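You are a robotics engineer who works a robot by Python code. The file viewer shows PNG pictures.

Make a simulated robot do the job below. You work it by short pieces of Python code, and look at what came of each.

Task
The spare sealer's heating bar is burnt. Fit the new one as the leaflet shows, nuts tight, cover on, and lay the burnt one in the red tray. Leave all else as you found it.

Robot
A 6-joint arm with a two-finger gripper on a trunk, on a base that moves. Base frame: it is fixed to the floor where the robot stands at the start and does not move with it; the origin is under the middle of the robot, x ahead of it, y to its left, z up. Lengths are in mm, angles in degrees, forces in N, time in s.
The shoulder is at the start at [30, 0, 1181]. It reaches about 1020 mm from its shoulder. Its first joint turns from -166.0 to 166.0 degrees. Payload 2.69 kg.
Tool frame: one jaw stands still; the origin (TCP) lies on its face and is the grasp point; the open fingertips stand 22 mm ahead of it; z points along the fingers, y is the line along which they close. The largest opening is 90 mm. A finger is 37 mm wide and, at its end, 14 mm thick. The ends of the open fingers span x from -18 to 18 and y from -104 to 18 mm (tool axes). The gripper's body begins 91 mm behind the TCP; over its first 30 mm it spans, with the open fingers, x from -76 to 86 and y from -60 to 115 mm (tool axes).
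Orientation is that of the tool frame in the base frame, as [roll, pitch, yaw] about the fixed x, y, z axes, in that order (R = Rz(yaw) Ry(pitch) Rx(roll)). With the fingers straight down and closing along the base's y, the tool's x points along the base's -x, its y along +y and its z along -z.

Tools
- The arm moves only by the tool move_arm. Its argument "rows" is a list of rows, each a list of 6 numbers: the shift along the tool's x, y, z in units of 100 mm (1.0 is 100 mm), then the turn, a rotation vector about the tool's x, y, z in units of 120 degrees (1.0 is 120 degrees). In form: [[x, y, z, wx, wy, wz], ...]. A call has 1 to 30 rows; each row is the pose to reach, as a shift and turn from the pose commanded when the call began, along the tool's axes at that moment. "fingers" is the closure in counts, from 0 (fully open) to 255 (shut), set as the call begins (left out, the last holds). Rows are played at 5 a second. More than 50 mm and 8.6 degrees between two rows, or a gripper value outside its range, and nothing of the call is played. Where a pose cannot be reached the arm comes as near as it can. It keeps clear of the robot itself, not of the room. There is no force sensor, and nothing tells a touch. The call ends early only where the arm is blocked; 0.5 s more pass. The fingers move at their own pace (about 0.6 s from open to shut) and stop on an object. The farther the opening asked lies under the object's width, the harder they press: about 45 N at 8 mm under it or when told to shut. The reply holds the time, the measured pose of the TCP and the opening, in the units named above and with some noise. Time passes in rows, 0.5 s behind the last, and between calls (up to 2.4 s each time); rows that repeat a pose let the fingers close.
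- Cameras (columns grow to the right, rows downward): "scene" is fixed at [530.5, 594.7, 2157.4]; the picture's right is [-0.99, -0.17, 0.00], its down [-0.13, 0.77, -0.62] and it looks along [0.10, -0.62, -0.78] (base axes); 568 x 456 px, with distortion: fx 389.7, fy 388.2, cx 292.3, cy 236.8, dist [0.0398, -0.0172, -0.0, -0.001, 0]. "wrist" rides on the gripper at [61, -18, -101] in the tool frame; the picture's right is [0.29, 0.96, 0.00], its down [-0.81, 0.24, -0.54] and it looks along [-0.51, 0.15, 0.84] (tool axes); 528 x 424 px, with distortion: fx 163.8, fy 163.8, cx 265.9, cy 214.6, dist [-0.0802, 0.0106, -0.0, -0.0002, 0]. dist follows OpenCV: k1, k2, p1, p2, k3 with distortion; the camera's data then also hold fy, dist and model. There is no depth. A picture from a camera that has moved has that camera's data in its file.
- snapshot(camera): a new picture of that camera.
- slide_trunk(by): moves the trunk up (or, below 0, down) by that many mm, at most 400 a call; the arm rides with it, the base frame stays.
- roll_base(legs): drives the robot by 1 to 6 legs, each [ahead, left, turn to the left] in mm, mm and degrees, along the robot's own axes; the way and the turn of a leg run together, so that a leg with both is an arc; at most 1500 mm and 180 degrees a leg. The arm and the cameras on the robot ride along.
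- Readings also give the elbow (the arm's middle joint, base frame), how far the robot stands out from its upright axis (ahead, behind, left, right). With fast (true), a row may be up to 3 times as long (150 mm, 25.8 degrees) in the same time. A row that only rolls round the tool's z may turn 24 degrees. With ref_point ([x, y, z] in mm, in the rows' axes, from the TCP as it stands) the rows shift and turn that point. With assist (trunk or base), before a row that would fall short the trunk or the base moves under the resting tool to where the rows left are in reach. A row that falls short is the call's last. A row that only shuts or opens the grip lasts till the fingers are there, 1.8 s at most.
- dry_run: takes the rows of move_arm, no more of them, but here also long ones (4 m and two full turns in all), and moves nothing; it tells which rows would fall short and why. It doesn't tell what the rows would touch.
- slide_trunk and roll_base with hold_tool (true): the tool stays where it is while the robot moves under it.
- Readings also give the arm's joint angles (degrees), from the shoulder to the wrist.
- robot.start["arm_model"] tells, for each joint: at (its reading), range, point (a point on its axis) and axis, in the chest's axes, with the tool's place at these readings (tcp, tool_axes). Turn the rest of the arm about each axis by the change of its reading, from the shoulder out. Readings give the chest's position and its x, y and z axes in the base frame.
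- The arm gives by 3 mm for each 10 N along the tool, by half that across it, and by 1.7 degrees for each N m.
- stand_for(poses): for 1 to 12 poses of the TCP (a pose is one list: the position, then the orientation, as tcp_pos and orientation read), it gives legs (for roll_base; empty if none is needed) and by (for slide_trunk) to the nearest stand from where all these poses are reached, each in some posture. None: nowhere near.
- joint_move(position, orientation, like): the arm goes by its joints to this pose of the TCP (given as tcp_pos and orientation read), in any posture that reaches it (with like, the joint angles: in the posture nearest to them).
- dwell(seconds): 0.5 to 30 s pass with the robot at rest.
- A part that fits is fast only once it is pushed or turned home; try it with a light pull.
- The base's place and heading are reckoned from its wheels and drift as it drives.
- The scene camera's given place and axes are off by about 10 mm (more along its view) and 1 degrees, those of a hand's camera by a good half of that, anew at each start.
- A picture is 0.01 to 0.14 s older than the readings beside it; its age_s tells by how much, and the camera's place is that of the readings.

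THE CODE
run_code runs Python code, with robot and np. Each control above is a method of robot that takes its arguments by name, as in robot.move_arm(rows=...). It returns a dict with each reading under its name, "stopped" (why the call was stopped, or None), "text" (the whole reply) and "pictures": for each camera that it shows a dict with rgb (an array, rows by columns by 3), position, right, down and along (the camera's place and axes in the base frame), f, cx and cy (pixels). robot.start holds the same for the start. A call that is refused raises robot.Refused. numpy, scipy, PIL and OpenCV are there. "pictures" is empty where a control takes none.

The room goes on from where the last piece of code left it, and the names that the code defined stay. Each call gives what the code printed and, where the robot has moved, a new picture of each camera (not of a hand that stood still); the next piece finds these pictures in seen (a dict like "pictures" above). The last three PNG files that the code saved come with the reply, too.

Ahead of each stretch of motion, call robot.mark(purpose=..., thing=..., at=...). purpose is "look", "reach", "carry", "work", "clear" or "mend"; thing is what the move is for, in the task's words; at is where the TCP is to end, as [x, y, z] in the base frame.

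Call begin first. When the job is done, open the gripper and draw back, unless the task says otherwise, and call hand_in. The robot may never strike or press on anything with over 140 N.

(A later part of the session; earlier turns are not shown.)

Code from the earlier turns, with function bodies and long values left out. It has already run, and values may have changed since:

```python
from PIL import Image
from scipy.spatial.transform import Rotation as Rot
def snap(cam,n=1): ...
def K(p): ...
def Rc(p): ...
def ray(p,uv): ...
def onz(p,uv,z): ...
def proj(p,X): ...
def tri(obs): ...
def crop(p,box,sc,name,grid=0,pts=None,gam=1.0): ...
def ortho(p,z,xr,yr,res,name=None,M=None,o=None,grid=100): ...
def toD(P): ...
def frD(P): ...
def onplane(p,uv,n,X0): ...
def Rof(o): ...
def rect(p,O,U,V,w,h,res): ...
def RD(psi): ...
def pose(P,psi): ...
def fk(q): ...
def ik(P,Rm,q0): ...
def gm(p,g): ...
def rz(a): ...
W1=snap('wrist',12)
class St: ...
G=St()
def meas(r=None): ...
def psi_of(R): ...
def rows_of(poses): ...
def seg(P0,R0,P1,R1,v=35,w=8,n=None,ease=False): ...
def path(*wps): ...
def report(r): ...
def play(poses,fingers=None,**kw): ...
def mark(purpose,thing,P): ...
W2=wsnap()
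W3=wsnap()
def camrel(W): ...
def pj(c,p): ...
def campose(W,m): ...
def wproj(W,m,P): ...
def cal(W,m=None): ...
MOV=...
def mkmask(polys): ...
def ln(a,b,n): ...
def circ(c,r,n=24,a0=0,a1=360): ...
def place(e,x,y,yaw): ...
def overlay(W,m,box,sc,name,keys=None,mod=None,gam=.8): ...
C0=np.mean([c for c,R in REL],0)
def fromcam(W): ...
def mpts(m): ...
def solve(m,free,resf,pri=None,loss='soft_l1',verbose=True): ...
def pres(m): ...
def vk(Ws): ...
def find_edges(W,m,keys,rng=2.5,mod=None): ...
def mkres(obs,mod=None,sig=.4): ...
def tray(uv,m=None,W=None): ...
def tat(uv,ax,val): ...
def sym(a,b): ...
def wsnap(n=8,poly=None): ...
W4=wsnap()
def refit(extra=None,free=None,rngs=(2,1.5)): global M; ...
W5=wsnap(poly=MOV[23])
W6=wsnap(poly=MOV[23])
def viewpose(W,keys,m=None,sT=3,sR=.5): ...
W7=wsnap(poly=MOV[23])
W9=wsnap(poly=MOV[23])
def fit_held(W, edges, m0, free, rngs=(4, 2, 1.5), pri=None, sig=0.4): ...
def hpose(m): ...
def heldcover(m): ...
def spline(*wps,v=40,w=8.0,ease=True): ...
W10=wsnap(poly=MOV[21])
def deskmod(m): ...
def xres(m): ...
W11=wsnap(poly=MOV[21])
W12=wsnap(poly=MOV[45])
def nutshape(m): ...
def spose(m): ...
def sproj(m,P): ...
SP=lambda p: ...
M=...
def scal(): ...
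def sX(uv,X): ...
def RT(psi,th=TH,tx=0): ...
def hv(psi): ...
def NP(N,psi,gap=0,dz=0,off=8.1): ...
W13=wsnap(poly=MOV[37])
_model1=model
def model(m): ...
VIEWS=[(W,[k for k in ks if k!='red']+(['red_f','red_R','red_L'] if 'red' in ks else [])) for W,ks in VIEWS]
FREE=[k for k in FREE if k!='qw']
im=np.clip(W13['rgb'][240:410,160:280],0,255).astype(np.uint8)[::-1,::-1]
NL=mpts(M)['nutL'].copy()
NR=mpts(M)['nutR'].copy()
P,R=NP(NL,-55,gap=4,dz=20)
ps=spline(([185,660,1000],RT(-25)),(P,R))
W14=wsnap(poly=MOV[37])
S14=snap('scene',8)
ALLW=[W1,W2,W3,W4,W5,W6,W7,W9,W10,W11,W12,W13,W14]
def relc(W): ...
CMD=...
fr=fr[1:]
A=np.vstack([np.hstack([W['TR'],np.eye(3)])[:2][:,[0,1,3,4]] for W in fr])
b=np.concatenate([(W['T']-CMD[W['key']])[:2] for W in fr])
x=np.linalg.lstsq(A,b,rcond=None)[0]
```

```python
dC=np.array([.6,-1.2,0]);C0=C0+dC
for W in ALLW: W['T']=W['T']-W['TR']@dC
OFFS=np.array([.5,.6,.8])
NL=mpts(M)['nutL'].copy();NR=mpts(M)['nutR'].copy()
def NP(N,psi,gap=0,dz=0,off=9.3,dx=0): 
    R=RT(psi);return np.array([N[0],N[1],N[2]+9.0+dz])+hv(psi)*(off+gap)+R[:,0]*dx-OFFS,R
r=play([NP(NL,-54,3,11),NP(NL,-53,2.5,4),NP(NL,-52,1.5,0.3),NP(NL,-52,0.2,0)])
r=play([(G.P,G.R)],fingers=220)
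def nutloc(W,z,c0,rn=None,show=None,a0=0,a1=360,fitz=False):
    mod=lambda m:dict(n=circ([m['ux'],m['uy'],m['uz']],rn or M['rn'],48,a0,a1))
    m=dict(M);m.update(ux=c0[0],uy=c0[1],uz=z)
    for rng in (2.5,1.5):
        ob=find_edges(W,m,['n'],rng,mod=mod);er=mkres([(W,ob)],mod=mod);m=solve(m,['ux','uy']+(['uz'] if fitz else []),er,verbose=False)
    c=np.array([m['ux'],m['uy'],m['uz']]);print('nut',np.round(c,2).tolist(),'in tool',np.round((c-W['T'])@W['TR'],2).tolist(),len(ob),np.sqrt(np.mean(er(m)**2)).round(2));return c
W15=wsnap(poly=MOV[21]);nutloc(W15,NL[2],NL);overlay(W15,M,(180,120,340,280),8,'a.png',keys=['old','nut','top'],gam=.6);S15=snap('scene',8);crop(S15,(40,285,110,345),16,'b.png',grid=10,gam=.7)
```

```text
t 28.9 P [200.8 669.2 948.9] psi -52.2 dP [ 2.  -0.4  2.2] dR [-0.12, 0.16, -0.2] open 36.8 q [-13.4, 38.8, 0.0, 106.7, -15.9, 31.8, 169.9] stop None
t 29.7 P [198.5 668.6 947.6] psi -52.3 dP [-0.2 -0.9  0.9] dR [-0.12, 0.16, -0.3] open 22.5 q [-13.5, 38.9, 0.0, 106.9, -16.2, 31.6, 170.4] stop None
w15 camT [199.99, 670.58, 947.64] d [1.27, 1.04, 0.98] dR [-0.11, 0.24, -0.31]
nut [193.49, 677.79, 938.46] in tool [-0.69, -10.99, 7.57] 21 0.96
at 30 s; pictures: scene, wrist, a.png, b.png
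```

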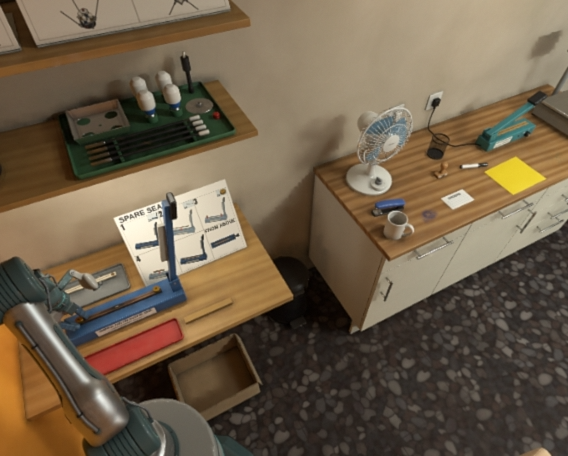

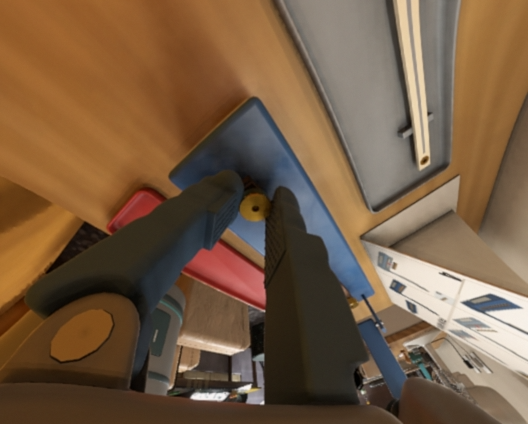

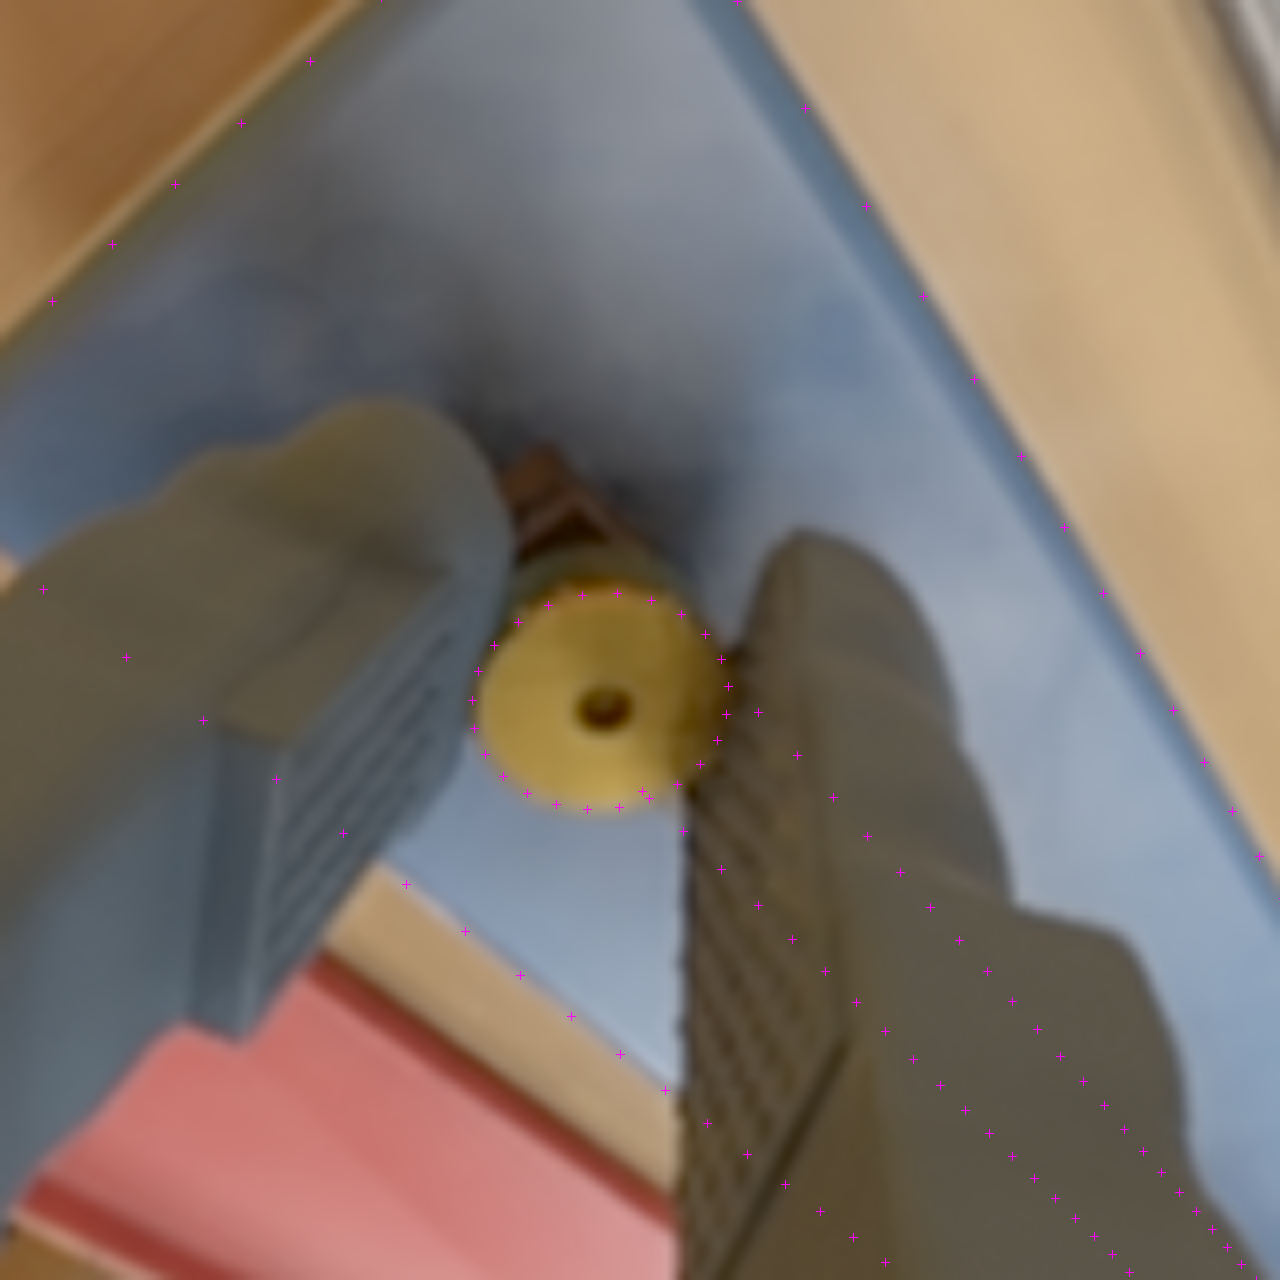

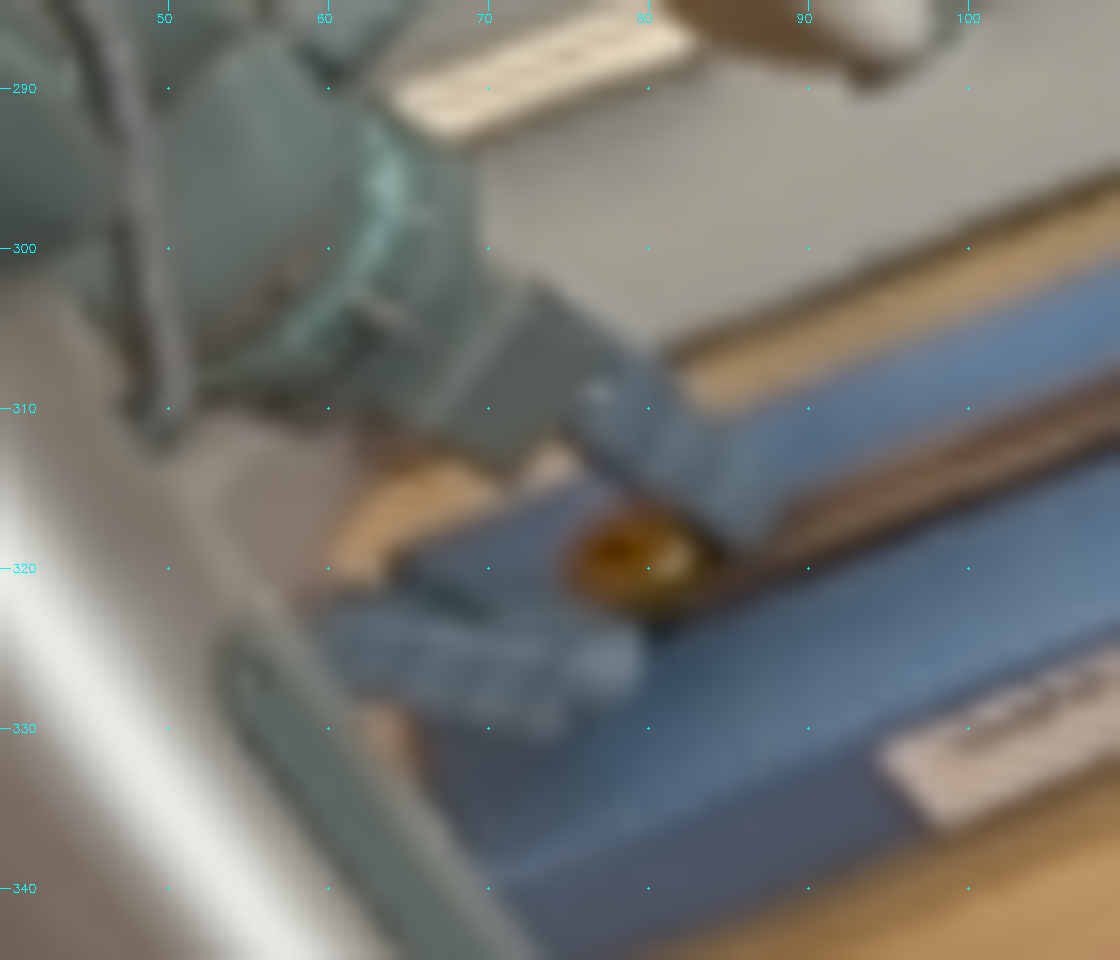

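```python
def turn(N,p0,p1,dz0,dz1,gap=0.2,dx=0.4,step=8.4):
    n=int(np.ceil(abs(p1-p0)/step))
    return [NP(N,p0+(p1-p0)*t,gap,dz0+(dz1-dz0)*t,dx=dx) for t in np.arange(1,n+1)/n]
def sealerfit(W,keys=('top','nutR','old'),static=('new_f','new_R','eye','leaf','desk','red_f'),rngs=(3,1.5)):
    m=dict(M);k=W['key'];pri={k+a:.7 for a in('tx','ty','tz')};pri.update({k+a:.15 for a in('rx','ry','rz')})
    for rng in rngs:
        er=mkres([(W,find_edges(W,m,list(keys)+list(static),rng))]);m=solve(m,['sx','sy','syaw']+vk([W]),er,pri=pri,verbose=False)
    print('sealer',[round(float(m[a]-M[a]),2) for a in('sx','sy','syaw')],'view',[round(float(m[a]),2) for a in vk([W])],'rms',np.sqrt(np.mean(er(m)**2)).round(2));return m
NL=np.array([193.5,677.7,938.5])
mark('work',"left nut (unscrew)",NP(NL,250)[0])
r=play(turn(NL,-52,73,0,.6))
W16=wsnap(poly=MOV[21]);nutloc(W16,NL[2]+.5,NL);sealerfit(W16);overlay(W16,M,(80,60,440,320),4,'a.png',keys=['old','nut','top'],gam=.7);S16=snap('scene',8);crop(S16,(20,250,130,345),12,'b.png',grid=10,gam=.7)
```

```text
t 33.1 P [196.6 685.2 947.1] psi 73.0 dP [ 1.2 -1.1 -0.2] dR [-0.19, 0.06, 0.0] open 22.5 q [-8.3, 38.6, 0.0, 107.3, 15.4, 30.7, 13.2] stop None
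w16 camT [196.75, 687.91, 946.78] d [1.36, 1.61, -0.52] dR [-0.31, 0.04, 0.05]
nut [193.56, 678.71, 939.0] in tool [0.38, -10.8, 6.21] 21 0.72
sealer [-1.75, -1.12, -0.13] view [-1.15, -0.95, -0.86, 0.14, -0.5, -0.12] rms 1.09
at 33 s; pictures: scene, wrist, a.png, b.png
```

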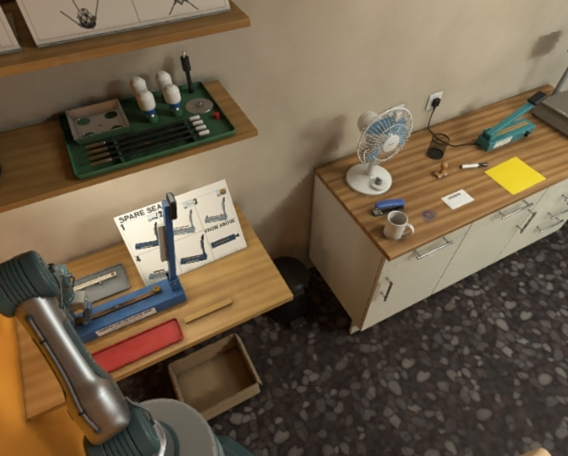

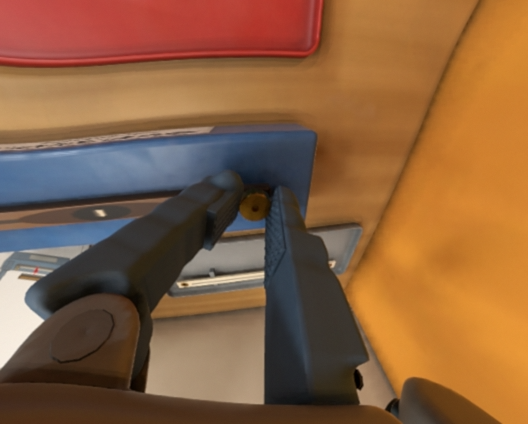

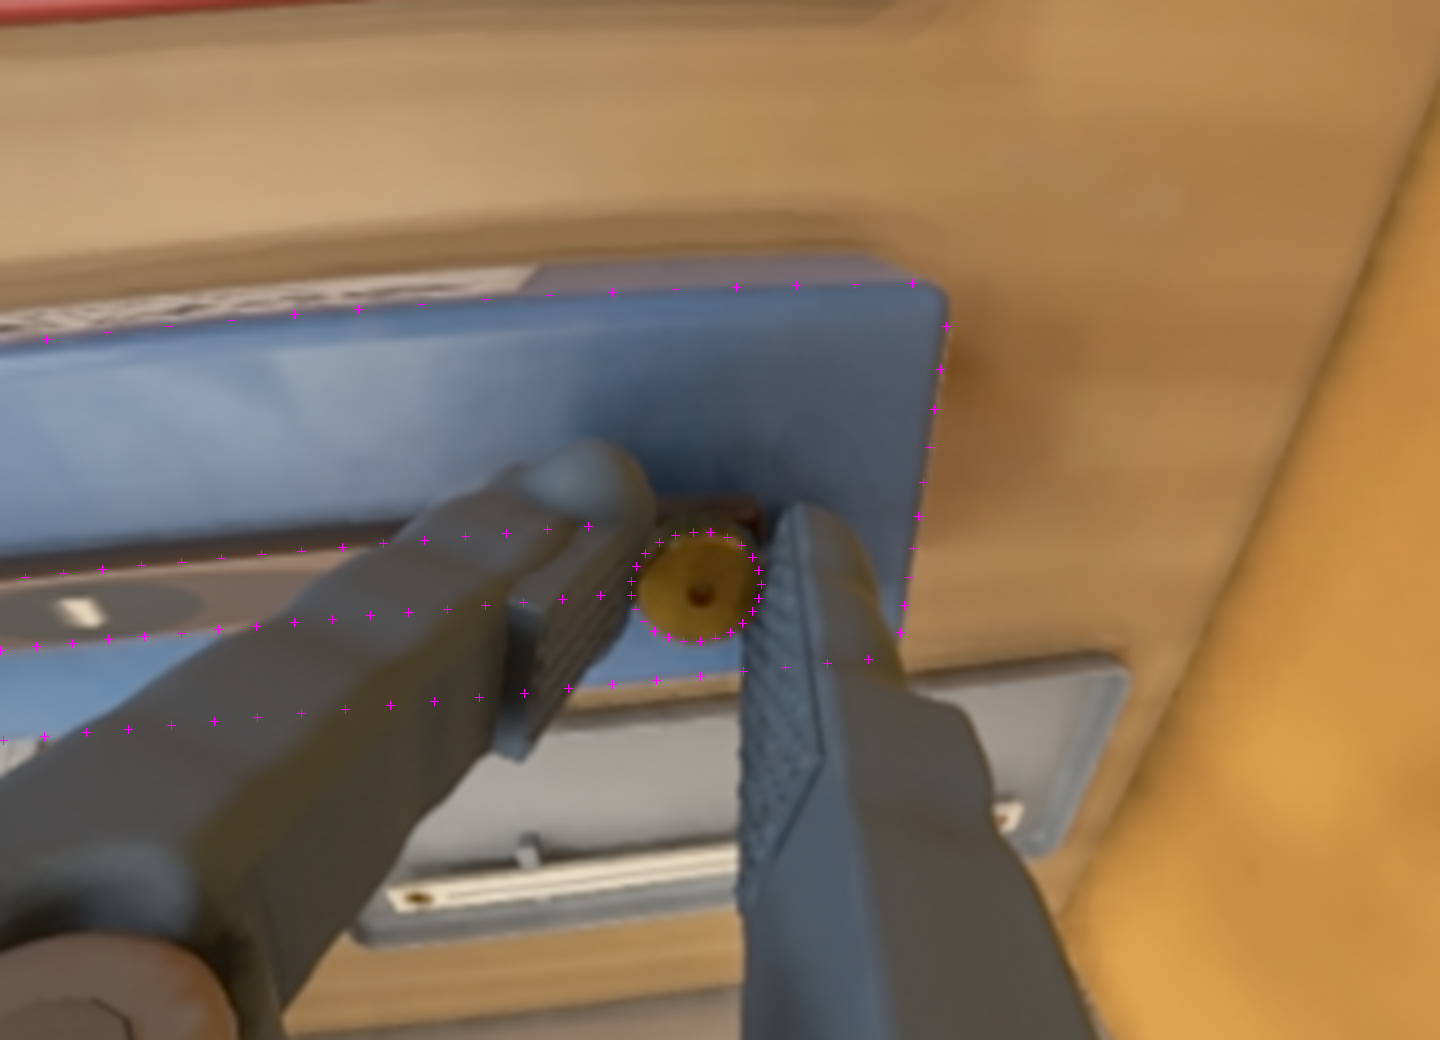

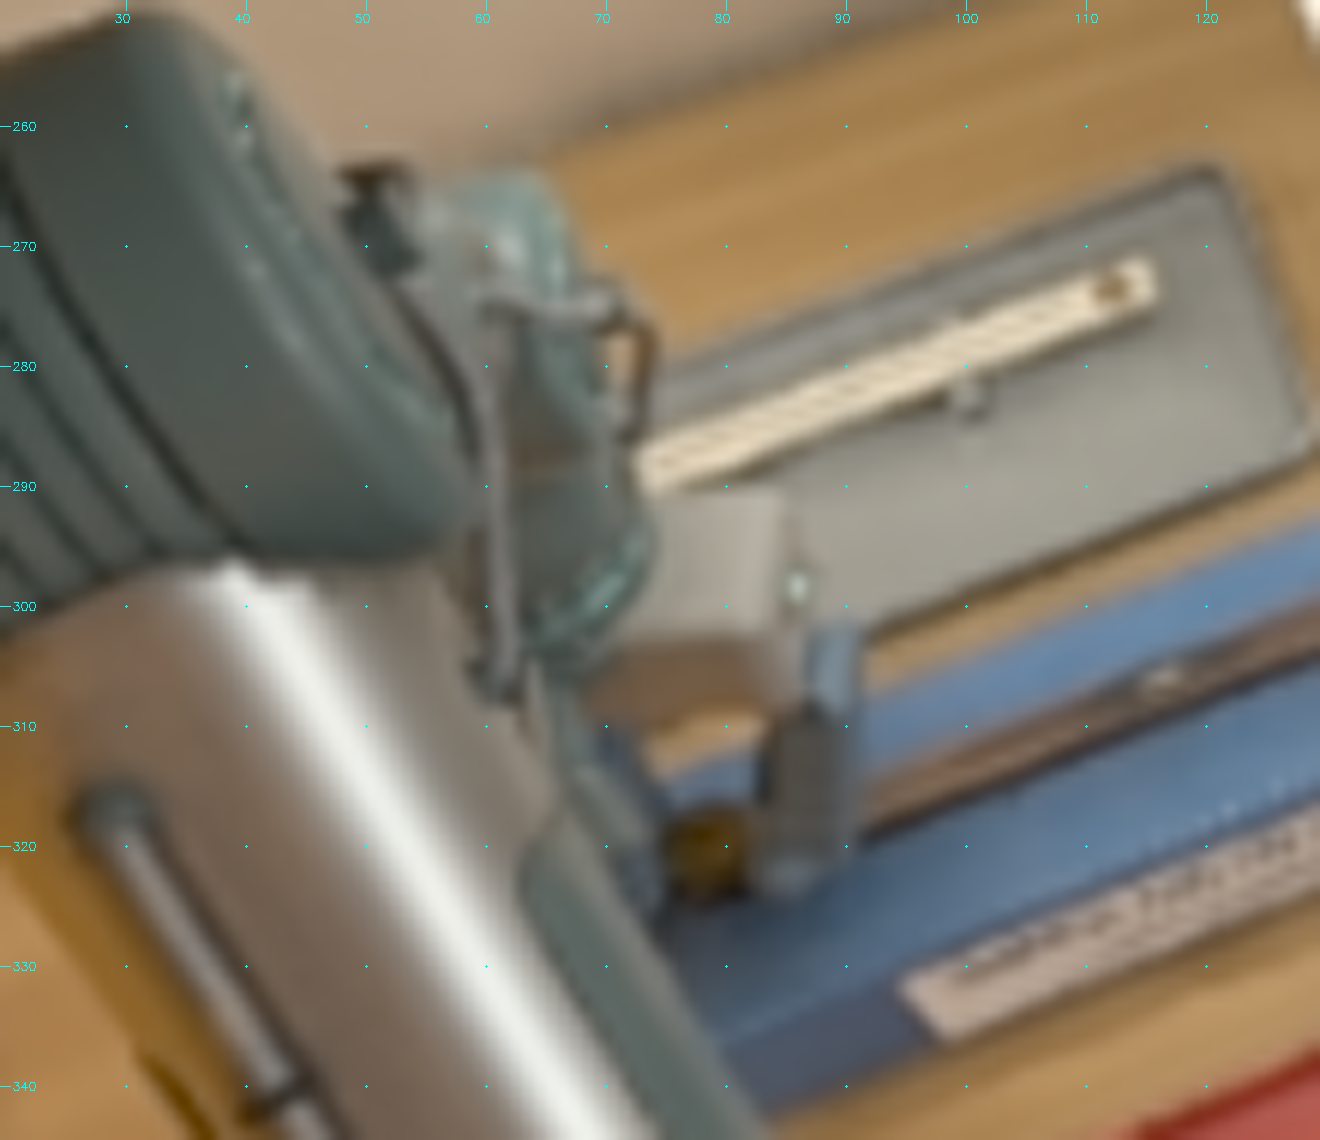

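```python
r=play(turn(NL,73,270,.6,1.8))
W17=wsnap(poly=MOV[21]);nutloc(W17,NL[2]+1.5,NL);sealerfit(W17);overlay(W17,M,(80,60,440,320),4,'a.png',keys=['old','nut','top'],gam=.7);S17=snap('scene',8);crop(S17,(20,250,130,345),12,'b.png',grid=10,gam=.7)
```

```text
t 38.2 P [193.7 667.3 948.5] psi -90.0 dP [ 0.3 -0.3  0. ] dR [0.2, 0.1, -0.0] open 22.5 q [-13.6, 40.3, 0.0, 103.5, -13.7, 38.9, -154.6] stop None
w17 camT [192.74, 667.75, 947.93] d [-0.66, 0.15, -0.57] dR [0.18, -0.06, 0.02]
nut [193.15, 677.35, 940.0] in tool [0.4, -10.71, 6.36] 19 0.77
sealer [0.9, -1.42, 0.0] view [0.86, -0.52, -0.78, -0.12, 0.04, -0.05] rms 0.81
at 38 s; pictures: scene, wrist, a.png, b.png
```

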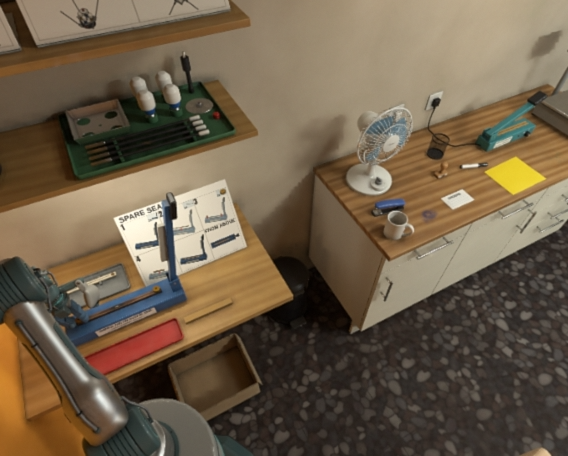

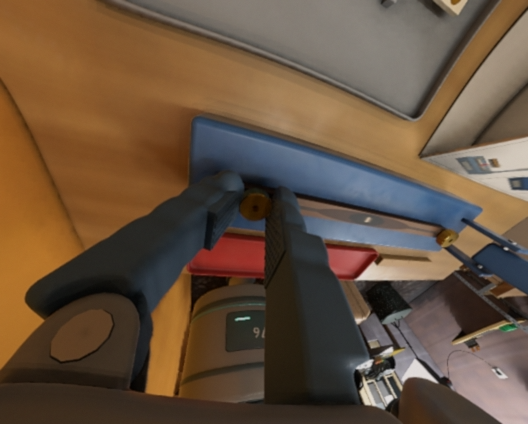

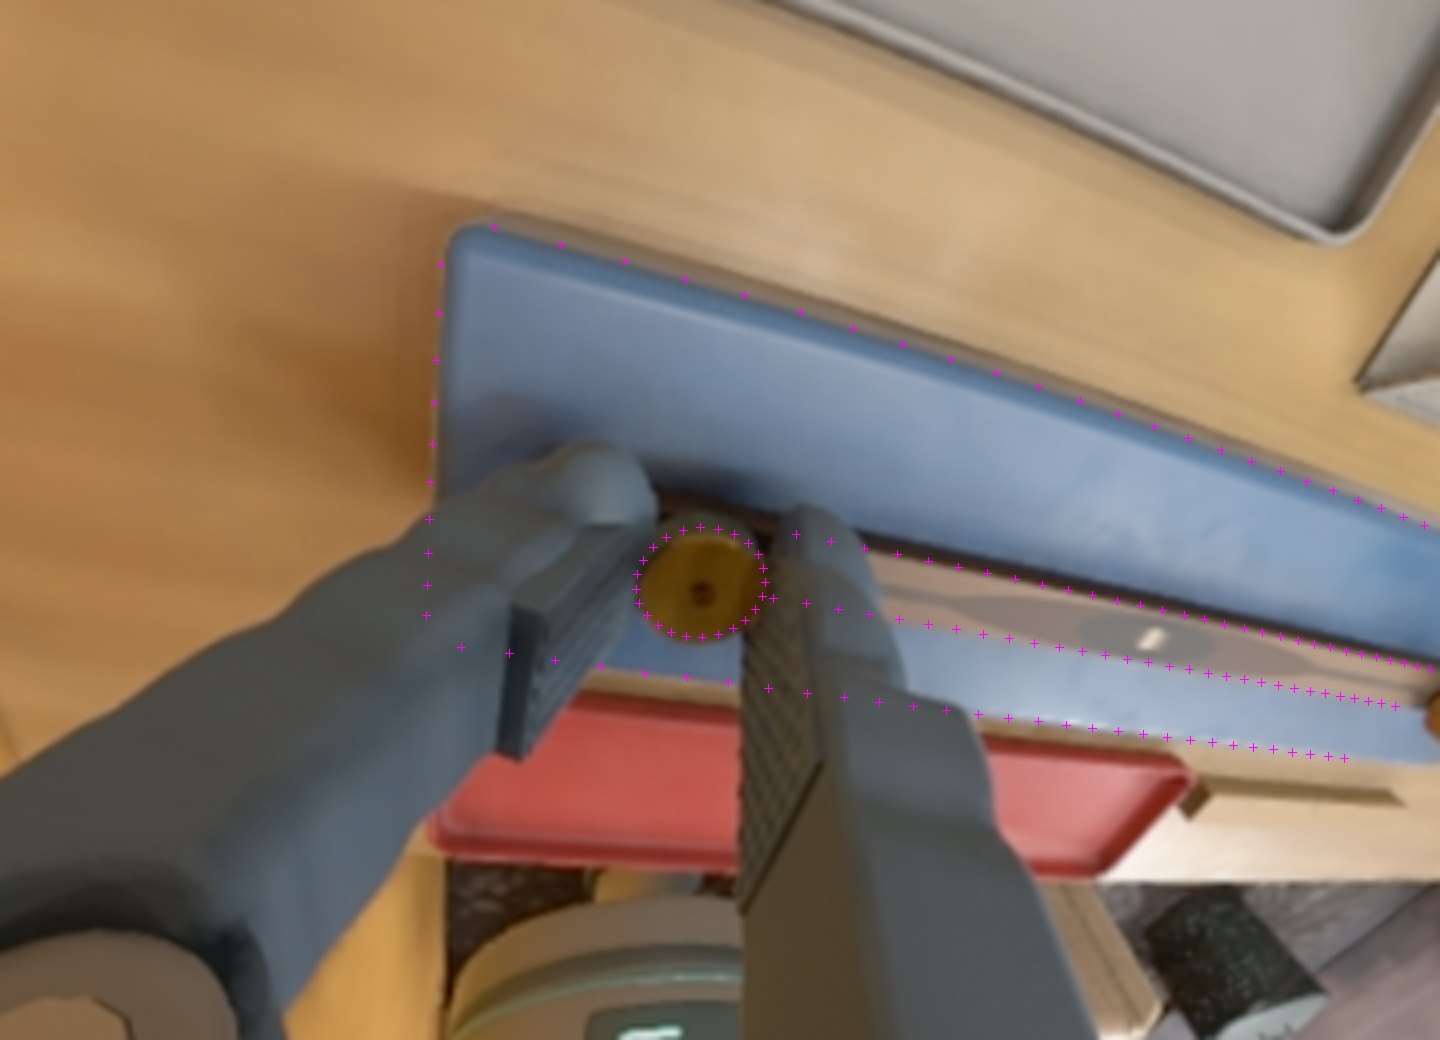

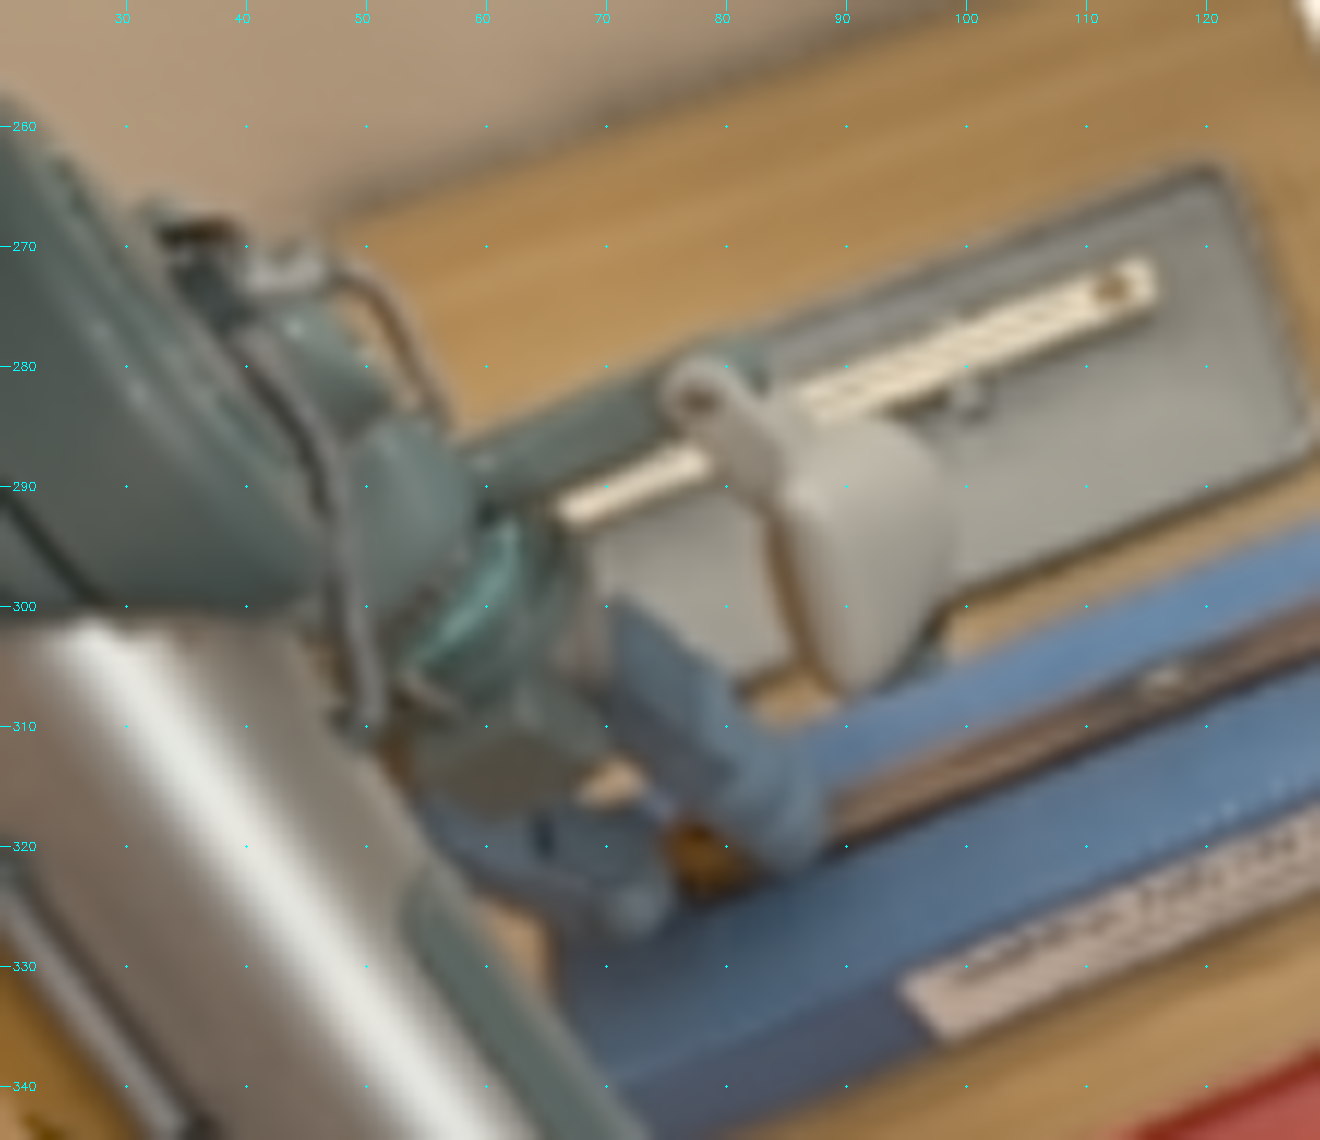

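```python
r=play([NP(NL,270,.2,4.0,dx=.4)])
W18=wsnap(poly=MOV[21]);nutloc(W18,NL[2]+1.5,NL);sealerfit(W18)
def side(Ws,box,sc,name,gam=.6):
    ims=[]
    for W in Ws: crop(W,box,sc,'t.png',gam=gam);ims.append(np.array(Image.open('t.png')))
    Image.fromarray(np.hstack(ims)).save(name)
side([W15,W16,W17,W18],(232,178,278,228),8,'a.png')
```

```text
t 38.5 P [193.7 667.3 948.5] psi -90.0 dP [ 0.3 -0.3 -2.2] dR [0.1, 0.1, -0.0] open 22.5 q [-13.6, 40.3, 0.0, 103.5, -13.7, 39.0, -154.6] stop None
w18 camT [192.75, 667.75, 947.92] d [-0.65, 0.15, -2.78] dR [0.16, 0.01, 0.0]
nut [193.15, 677.34, 940.0] in tool [0.41, -10.69, 6.35] 19 0.8
sealer [0.93, -1.28, -0.05] view [1.01, -0.46, -0.71, -0.09, 0.03, 0.01] rms 0.81
at 39 s; pictures: scene, wrist, t.png, a.png
```

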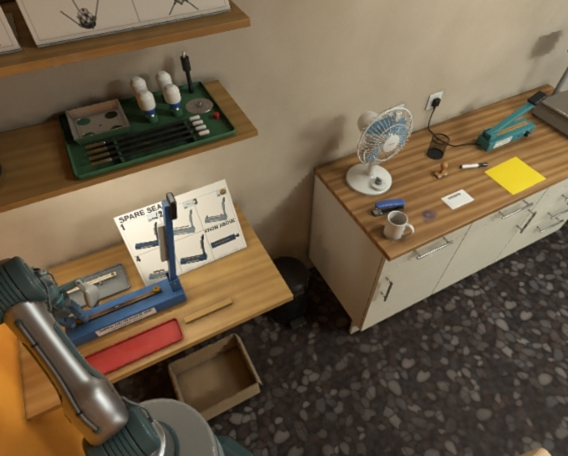

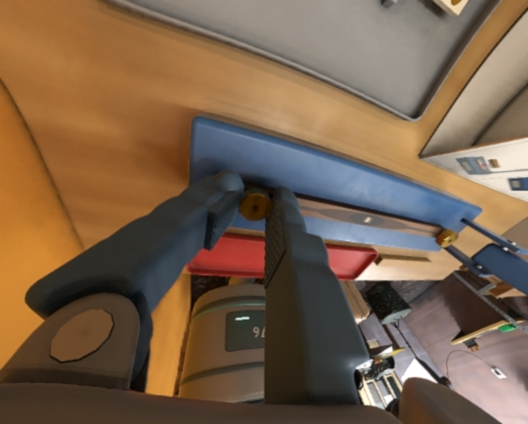

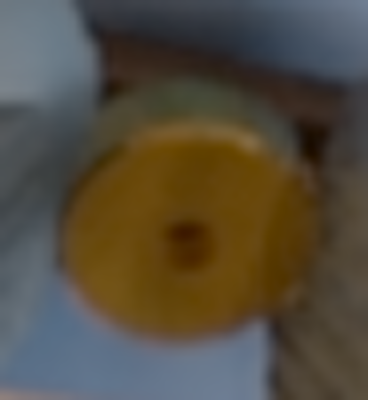

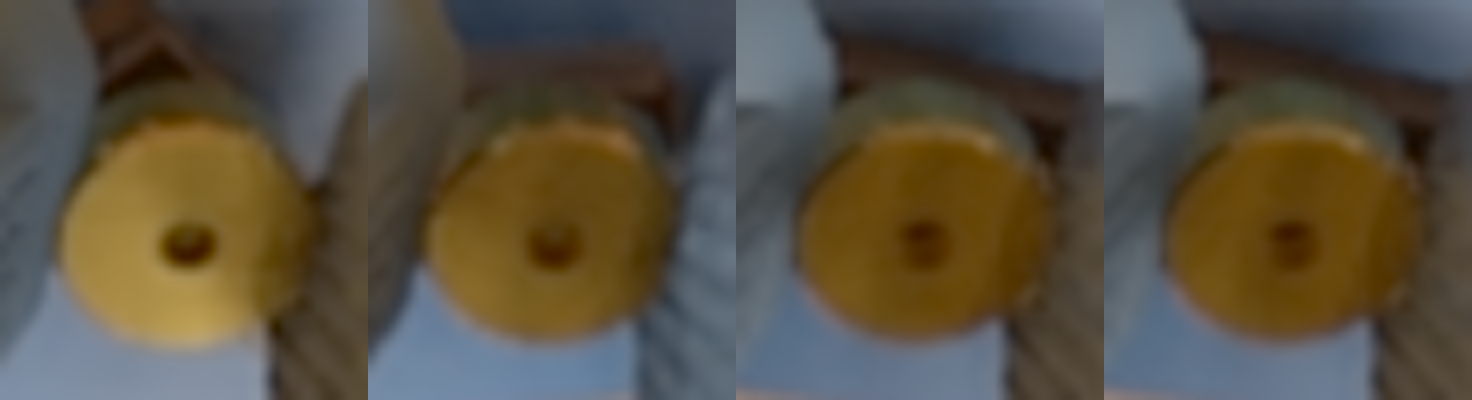

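```python
def regrip(N,p0,p1,dz0,dz1,op=160,step=17,gap=3):
    # let go, swing back round the nut, close again
    n=int(np.ceil(abs(p1-p0)/step));sg=np.sign(p1-p0)
    ps=[NP(N,p0,.2,dz0,dx=.4),NP(N,p0,1,dz0+.3,dx=.4),NP(N,p0+sg*2,gap,dz0+1.5,dx=.4)]
    ts=np.arange(1,n+1)/n
    ps+=[NP(N,p0+sg*2+(p1-p0-sg*5)*t,gap,dz0+1.5+(dz1-dz0)*t,dx=.4) for t in ts]
    ps+=[NP(N,p1-sg*.5,1.2,dz1+.4,dx=.4),NP(N,p1,.2,dz1,dx=.4)]
    play(ps,fingers=op,fast=True)
    return play([(G.P,G.R)],fingers=220)
r=regrip(NL,270,-50,1.2,1.0)
W19=wsnap(poly=MOV[21]);nutloc(W19,NL[2]+1.3,NL);sealerfit(W19);side([W15,W19],(222,168,288,238),8,'a.png')
```

```text
t 43.6 P [201.1 669.9 948.9] psi -50.2 dP [ 1.7 -0.2  1.2] dR [-0.01, -0.14, -0.2] open 33.0 q [-13.4, 38.7, 0.0, 107.2, -16.0, 31.0, 168.0] stop None
t 44.3 P [199.2 671.1 949.1] psi -50.3 dP [-0.2  1.1  1.4] dR [-0.09, -0.2, -0.3] open 21.1 q [-13.5, 38.6, 0.0, 107.3, -16.1, 30.9, 168.3] stop None
w19 camT [198.77, 671.6, 947.58] d [-0.64, 1.52, -0.12] dR [-0.09, -0.05, -0.15]
nut [193.44, 678.77, 939.8] in tool [0.5, -10.03, 6.27] 20 0.58
sealer [0.58, 1.66, -0.3] view [1.82, 0.67, 1.14, -0.28, 0.36, -0.4] rms 0.85
at 44 s; pictures: scene, wrist, t.png, a.png
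```

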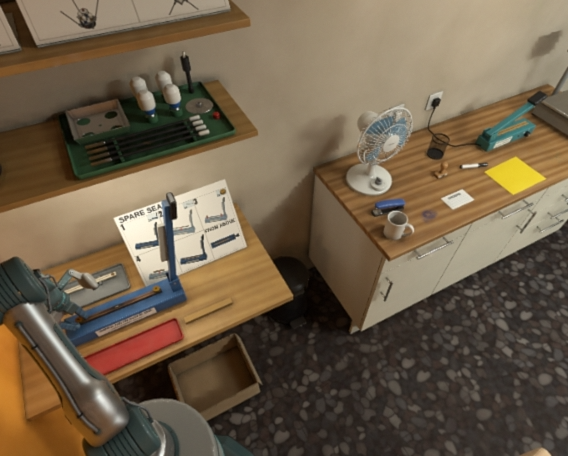

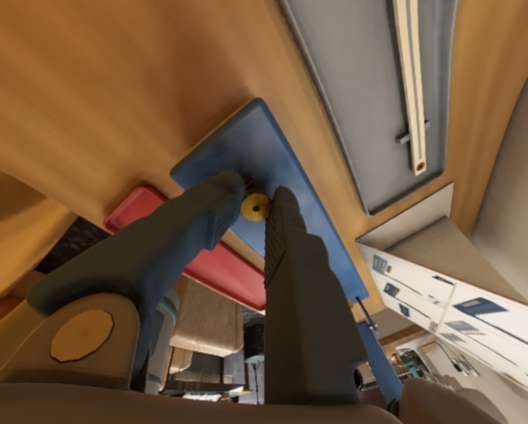

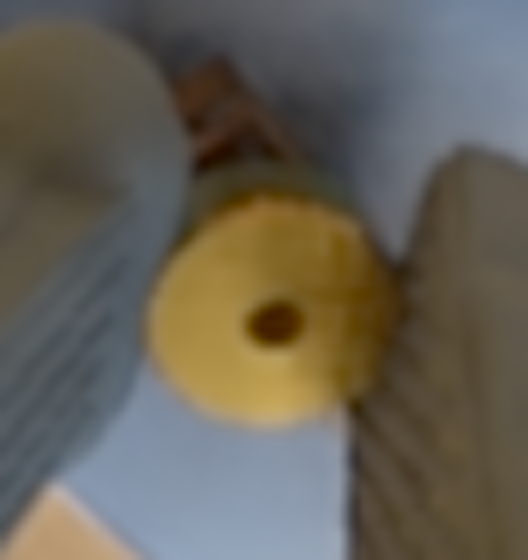

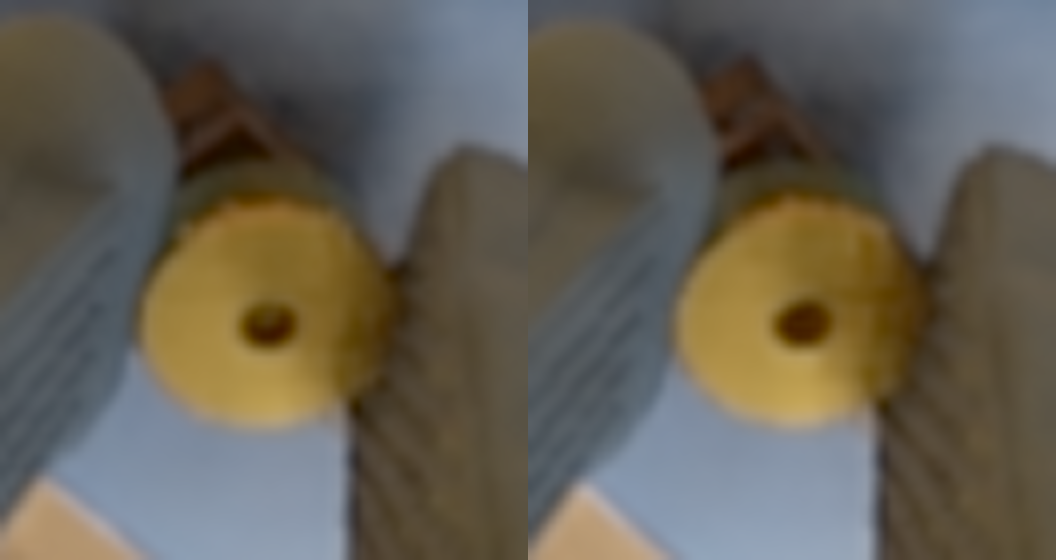

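```python
mark('work',"left nut (unscrew)",NP(NL,270)[0])
r=play(turn(NL,-50,-34,1.0,3.2)+turn(NL,-34,110,3.2,3.6))
W20=wsnap(poly=MOV[21]);nutloc(W20,NL[2]+1.3,NL);sealerfit(W20);side([W16,W20],(222,168,288,238),8,'a.png')
```

```text
t 48.7 P [190.5 685.  949.4] psi 110.3 dP [ 1.1 -0.9 -0.9] dR [-0.02, -0.22, 0.3] open 21.1 q [-7.9, 40.0, 0.0, 104.0, 14.2, 38.2, -22.8] stop None
w20 camT [190.66, 686.55, 948.11] d [1.28, 0.66, -2.19] dR [-0.02, -0.28, 0.32]
nut [193.22, 677.91, 939.8] in tool [0.64, -10.16, 6.82] 20 0.5
sealer [-1.76, -1.28, 0.03] view [-2.29, -1.08, 0.47, -0.01, -0.19, -0.07] rms 0.87
at 49 s; pictures: scene, wrist, t.png, a.png
```

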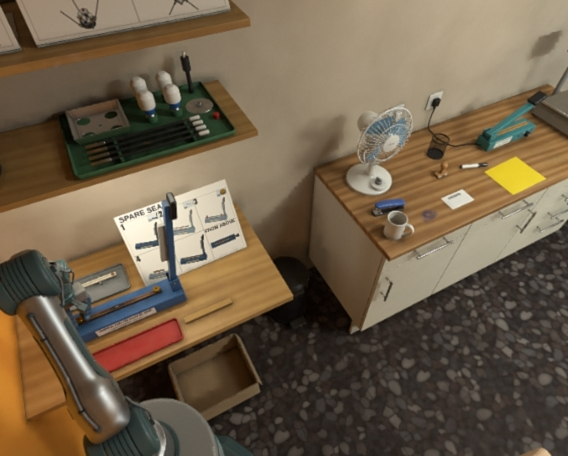

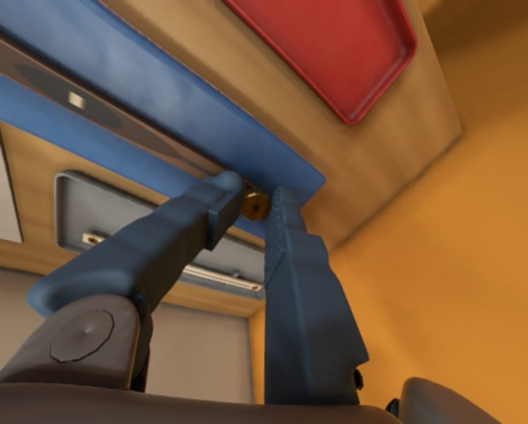

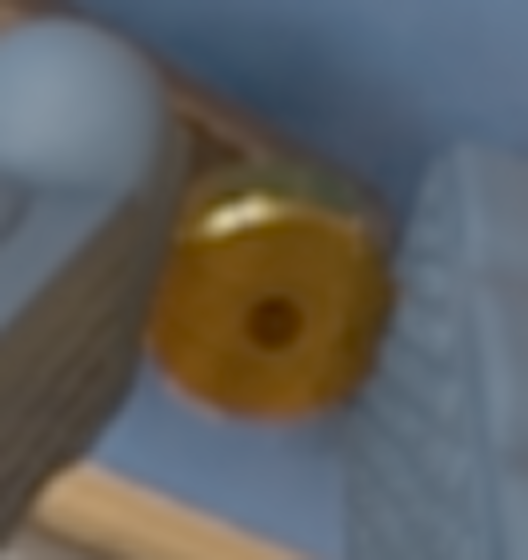

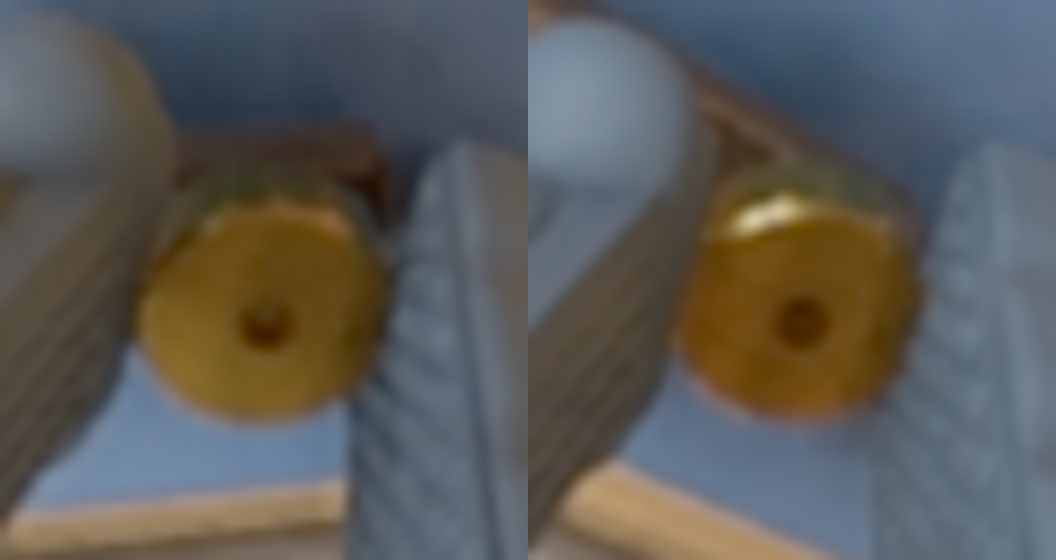

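```python
r=play(turn(NL,110,278,3.6,4.1))
W21=wsnap(poly=MOV[21]);nutloc(W21,NL[2]+1.8,NL);sealerfit(W21);side([W17,W21],(222,168,288,238),8,'a.png')
```

```text
t 53.1 P [194.1 669.  950.6] psi -81.9 dP [-0.7  1.3 -0.2] dR [0.18, 0.13, 0.1] open 21.0 q [-13.7, 39.9, 0.0, 104.1, -14.6, 37.8, -161.9] stop None
w21 camT [195.33, 667.93, 948.65] d [0.61, 0.18, -2.15] dR [0.19, 0.09, 0.11]
nut [194.62, 677.01, 940.3] in tool [0.59, -10.25, 6.86] 19 0.32
sealer [1.03, -0.97, -0.01] view [-0.06, 0.29, 0.39, -0.18, 0.05, 0.03] rms 0.68
at 53 s; pictures: scene, wrist, t.png, a.png
```

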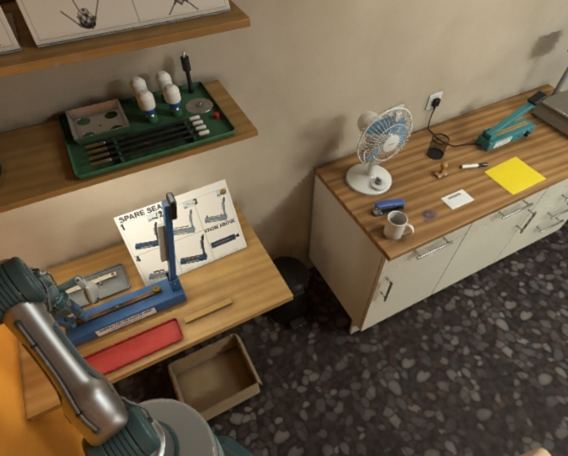

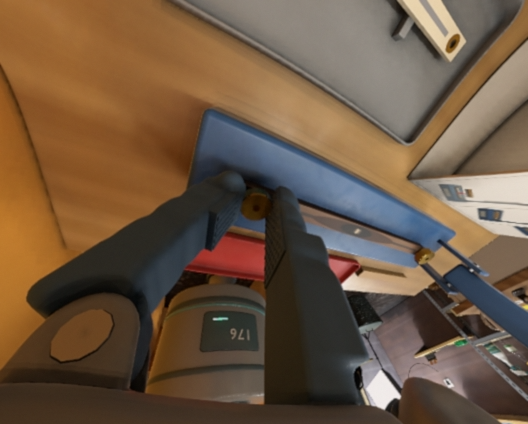

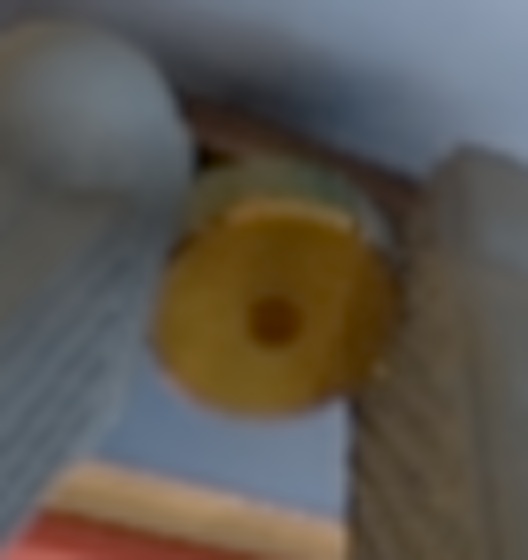

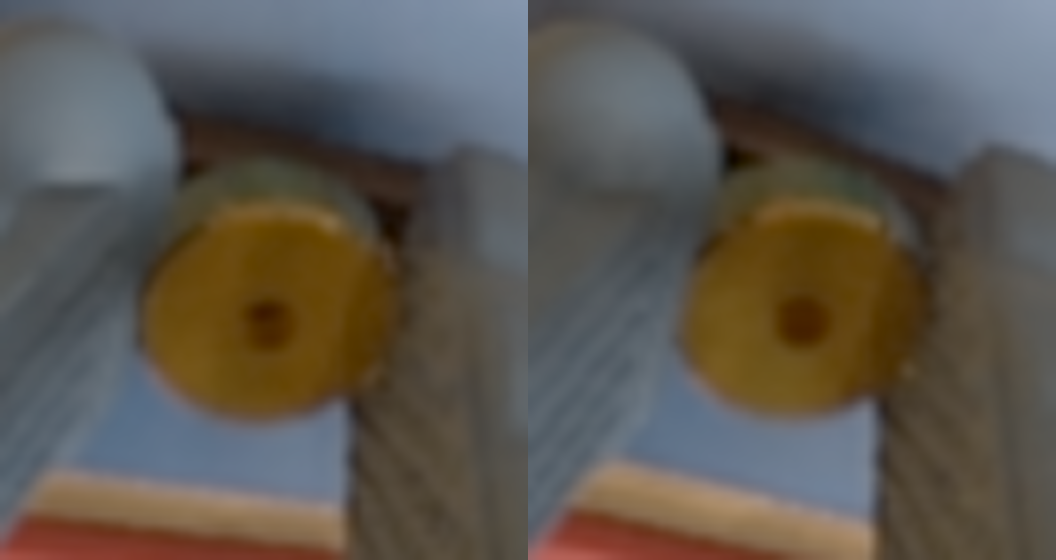

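```python
def nutheight(W,g=1,z0=939.5,keys=('old','top_f','top_n','top_L'),other=True):
    def mod(m):
        E=model(m);E['mine']=place(circ([0,g*m['L'],m['uz']],M['rn'],48),m['sx'],m['sy'],m['syaw']);return E
    m=dict(M);m['uz']=z0;k=W['key'];pri={k+a:2 for a in('tx','ty','tz')};pri.update({k+a:.2 for a in('rx','ry','rz')})
    ks=list(keys)+['mine']+([('nutR' if g==1 else 'nutL')] if other else [])
    for rng in (2.5,1.5):
        ob=find_edges(W,m,ks,rng,mod=mod);er=mkres([(W,ob)],mod=mod);m=solve(m,['uz']+vk([W]),er,pri=pri,verbose=False)
    o,R=campose(W,m);TRv=Rot.from_rotvec(np.radians([m[k+a] for a in('rx','ry','rz')])).as_matrix()@W['TR'];Tv=W['T']+[m[k+a] for a in('tx','ty','tz')]
    c=np.r_[rz(m['syaw'])@[0,g*m['L']]+[m['sx'],m['sy']],m['uz']]
    print(k,'psi %.0f'%psi_of(W['TR']),'nut z %.2f'%m['uz'],'hand z %.2f'%Tv[2],'in tool',np.round((c-Tv)@TRv,2).tolist(),'view',[round(float(m[a]),2) for a in vk([W])],len(ob),np.sqrt(np.mean(er(m)**2)).round(2))
    return m
for W in (W14,W15,W16,W17,W18,W19,W20,W21): nutheight(W)
```

```text
w14 psi -55 nut z 938.35 hand z 967.14 in tool [0.49, -15.45, 26.7] view [-0.47, -0.13, -0.83, -0.12, 0.11, -0.01] 117 0.88
w15 psi -52 nut z 939.28 hand z 946.92 in tool [0.24, -10.88, 6.01] view [-0.78, -0.84, -0.72, -0.02, -0.05, 0.02] 76 0.56
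w16 psi 73 nut z 939.02 hand z 946.33 in tool [0.72, -11.39, 5.54] view [0.27, -0.58, -0.44, 0.47, -0.38, 0.14] 82 1.11
w17 psi -90 nut z 939.83 hand z 947.50 in tool [0.55, -10.39, 6.15] view [0.08, 0.55, -0.43, -0.0, 0.11, -0.08] 144 0.84
w18 psi -90 nut z 939.83 hand z 947.58 in tool [0.52, -10.49, 6.22] view [0.13, 0.45, -0.33, 0.04, 0.14, 0.03] 144 0.85
w19 psi -50 nut z 940.37 hand z 948.57 in tool [0.26, -10.25, 6.64] view [0.2, -1.11, 0.99, -0.07, -0.11, -0.06] 65 0.54
w20 psi 110 nut z 939.32 hand z 948.35 in tool [0.19, -10.5, 7.48] view [-0.37, -0.25, 0.25, 0.2, -0.17, -0.01] 79 0.9
w21 psi -82 nut z 940.59 hand z 949.31 in tool [0.35, -9.97, 7.27] view [-1.04, 1.0, 0.66, -0.08, 0.08, 0.02] 138 0.78
at 53 s; pictures: none, as the robot has not moved
```

```python
r=regrip(NL,278,-50,2.0,1.2)
W22=wsnap(poly=MOV[21]);nutheight(W22,z0=940.3)
r=play(turn(NL,-50,-34,1.2,4.2)+turn(NL,-34,110,4.2,4.6))
W23=wsnap(poly=MOV[21]);nutheight(W23,z0=940.5);side([W20,W23],(222,168,288,238),8,'a.png')
```

```text
t 58.4 P [200.5 668.7 948.3] psi -50.1 dP [ 1.1 -1.4  0.4] dR [0.05, -0.22, -0.1] open 33.9 q [-13.4, 38.6, 0.0, 107.2, -16.0, 30.9, 168.0] stop None
t 59.2 P [200.3 669.7 949.1] psi -50.1 dP [ 0.9 -0.3  1.2] dR [-0.14, 0.01, -0.1] open 22.1 q [-13.5, 38.6, 0.0, 107.2, -16.2, 31.1, 168.2] stop None
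w22 camT [200.62, 670.82, 949.48] d [1.21, 0.74, 1.58] dR [-0.15, 0.02, -0.07]
w22 psi -50 nut z 941.06 hand z 948.84 in tool [0.25, -10.72, 6.14] view [-1.26, -0.71, -0.64, -0.12, -0.02, -0.05] 64 0.5
t 63.6 P [189.9 684.7 950.2] psi 110.3 dP [ 0.5 -1.2 -1.1] dR [0.2, -0.25, 0.3] open 20.6 q [-7.8, 39.9, 0.0, 104.0, 14.5, 38.4, -23.2] stop None
w23 camT [190.98, 686.35, 949.62] d [1.61, 0.46, -1.68] dR [0.11, -0.14, 0.31]
w23 psi 110 nut z 940.05 hand z 949.30 in tool [0.32, -10.63, 7.63] view [-0.58, 0.06, -0.32, 0.27, -0.2, -0.07] 78 0.91
at 64 s; pictures: scene, wrist, t.png, a.png
```

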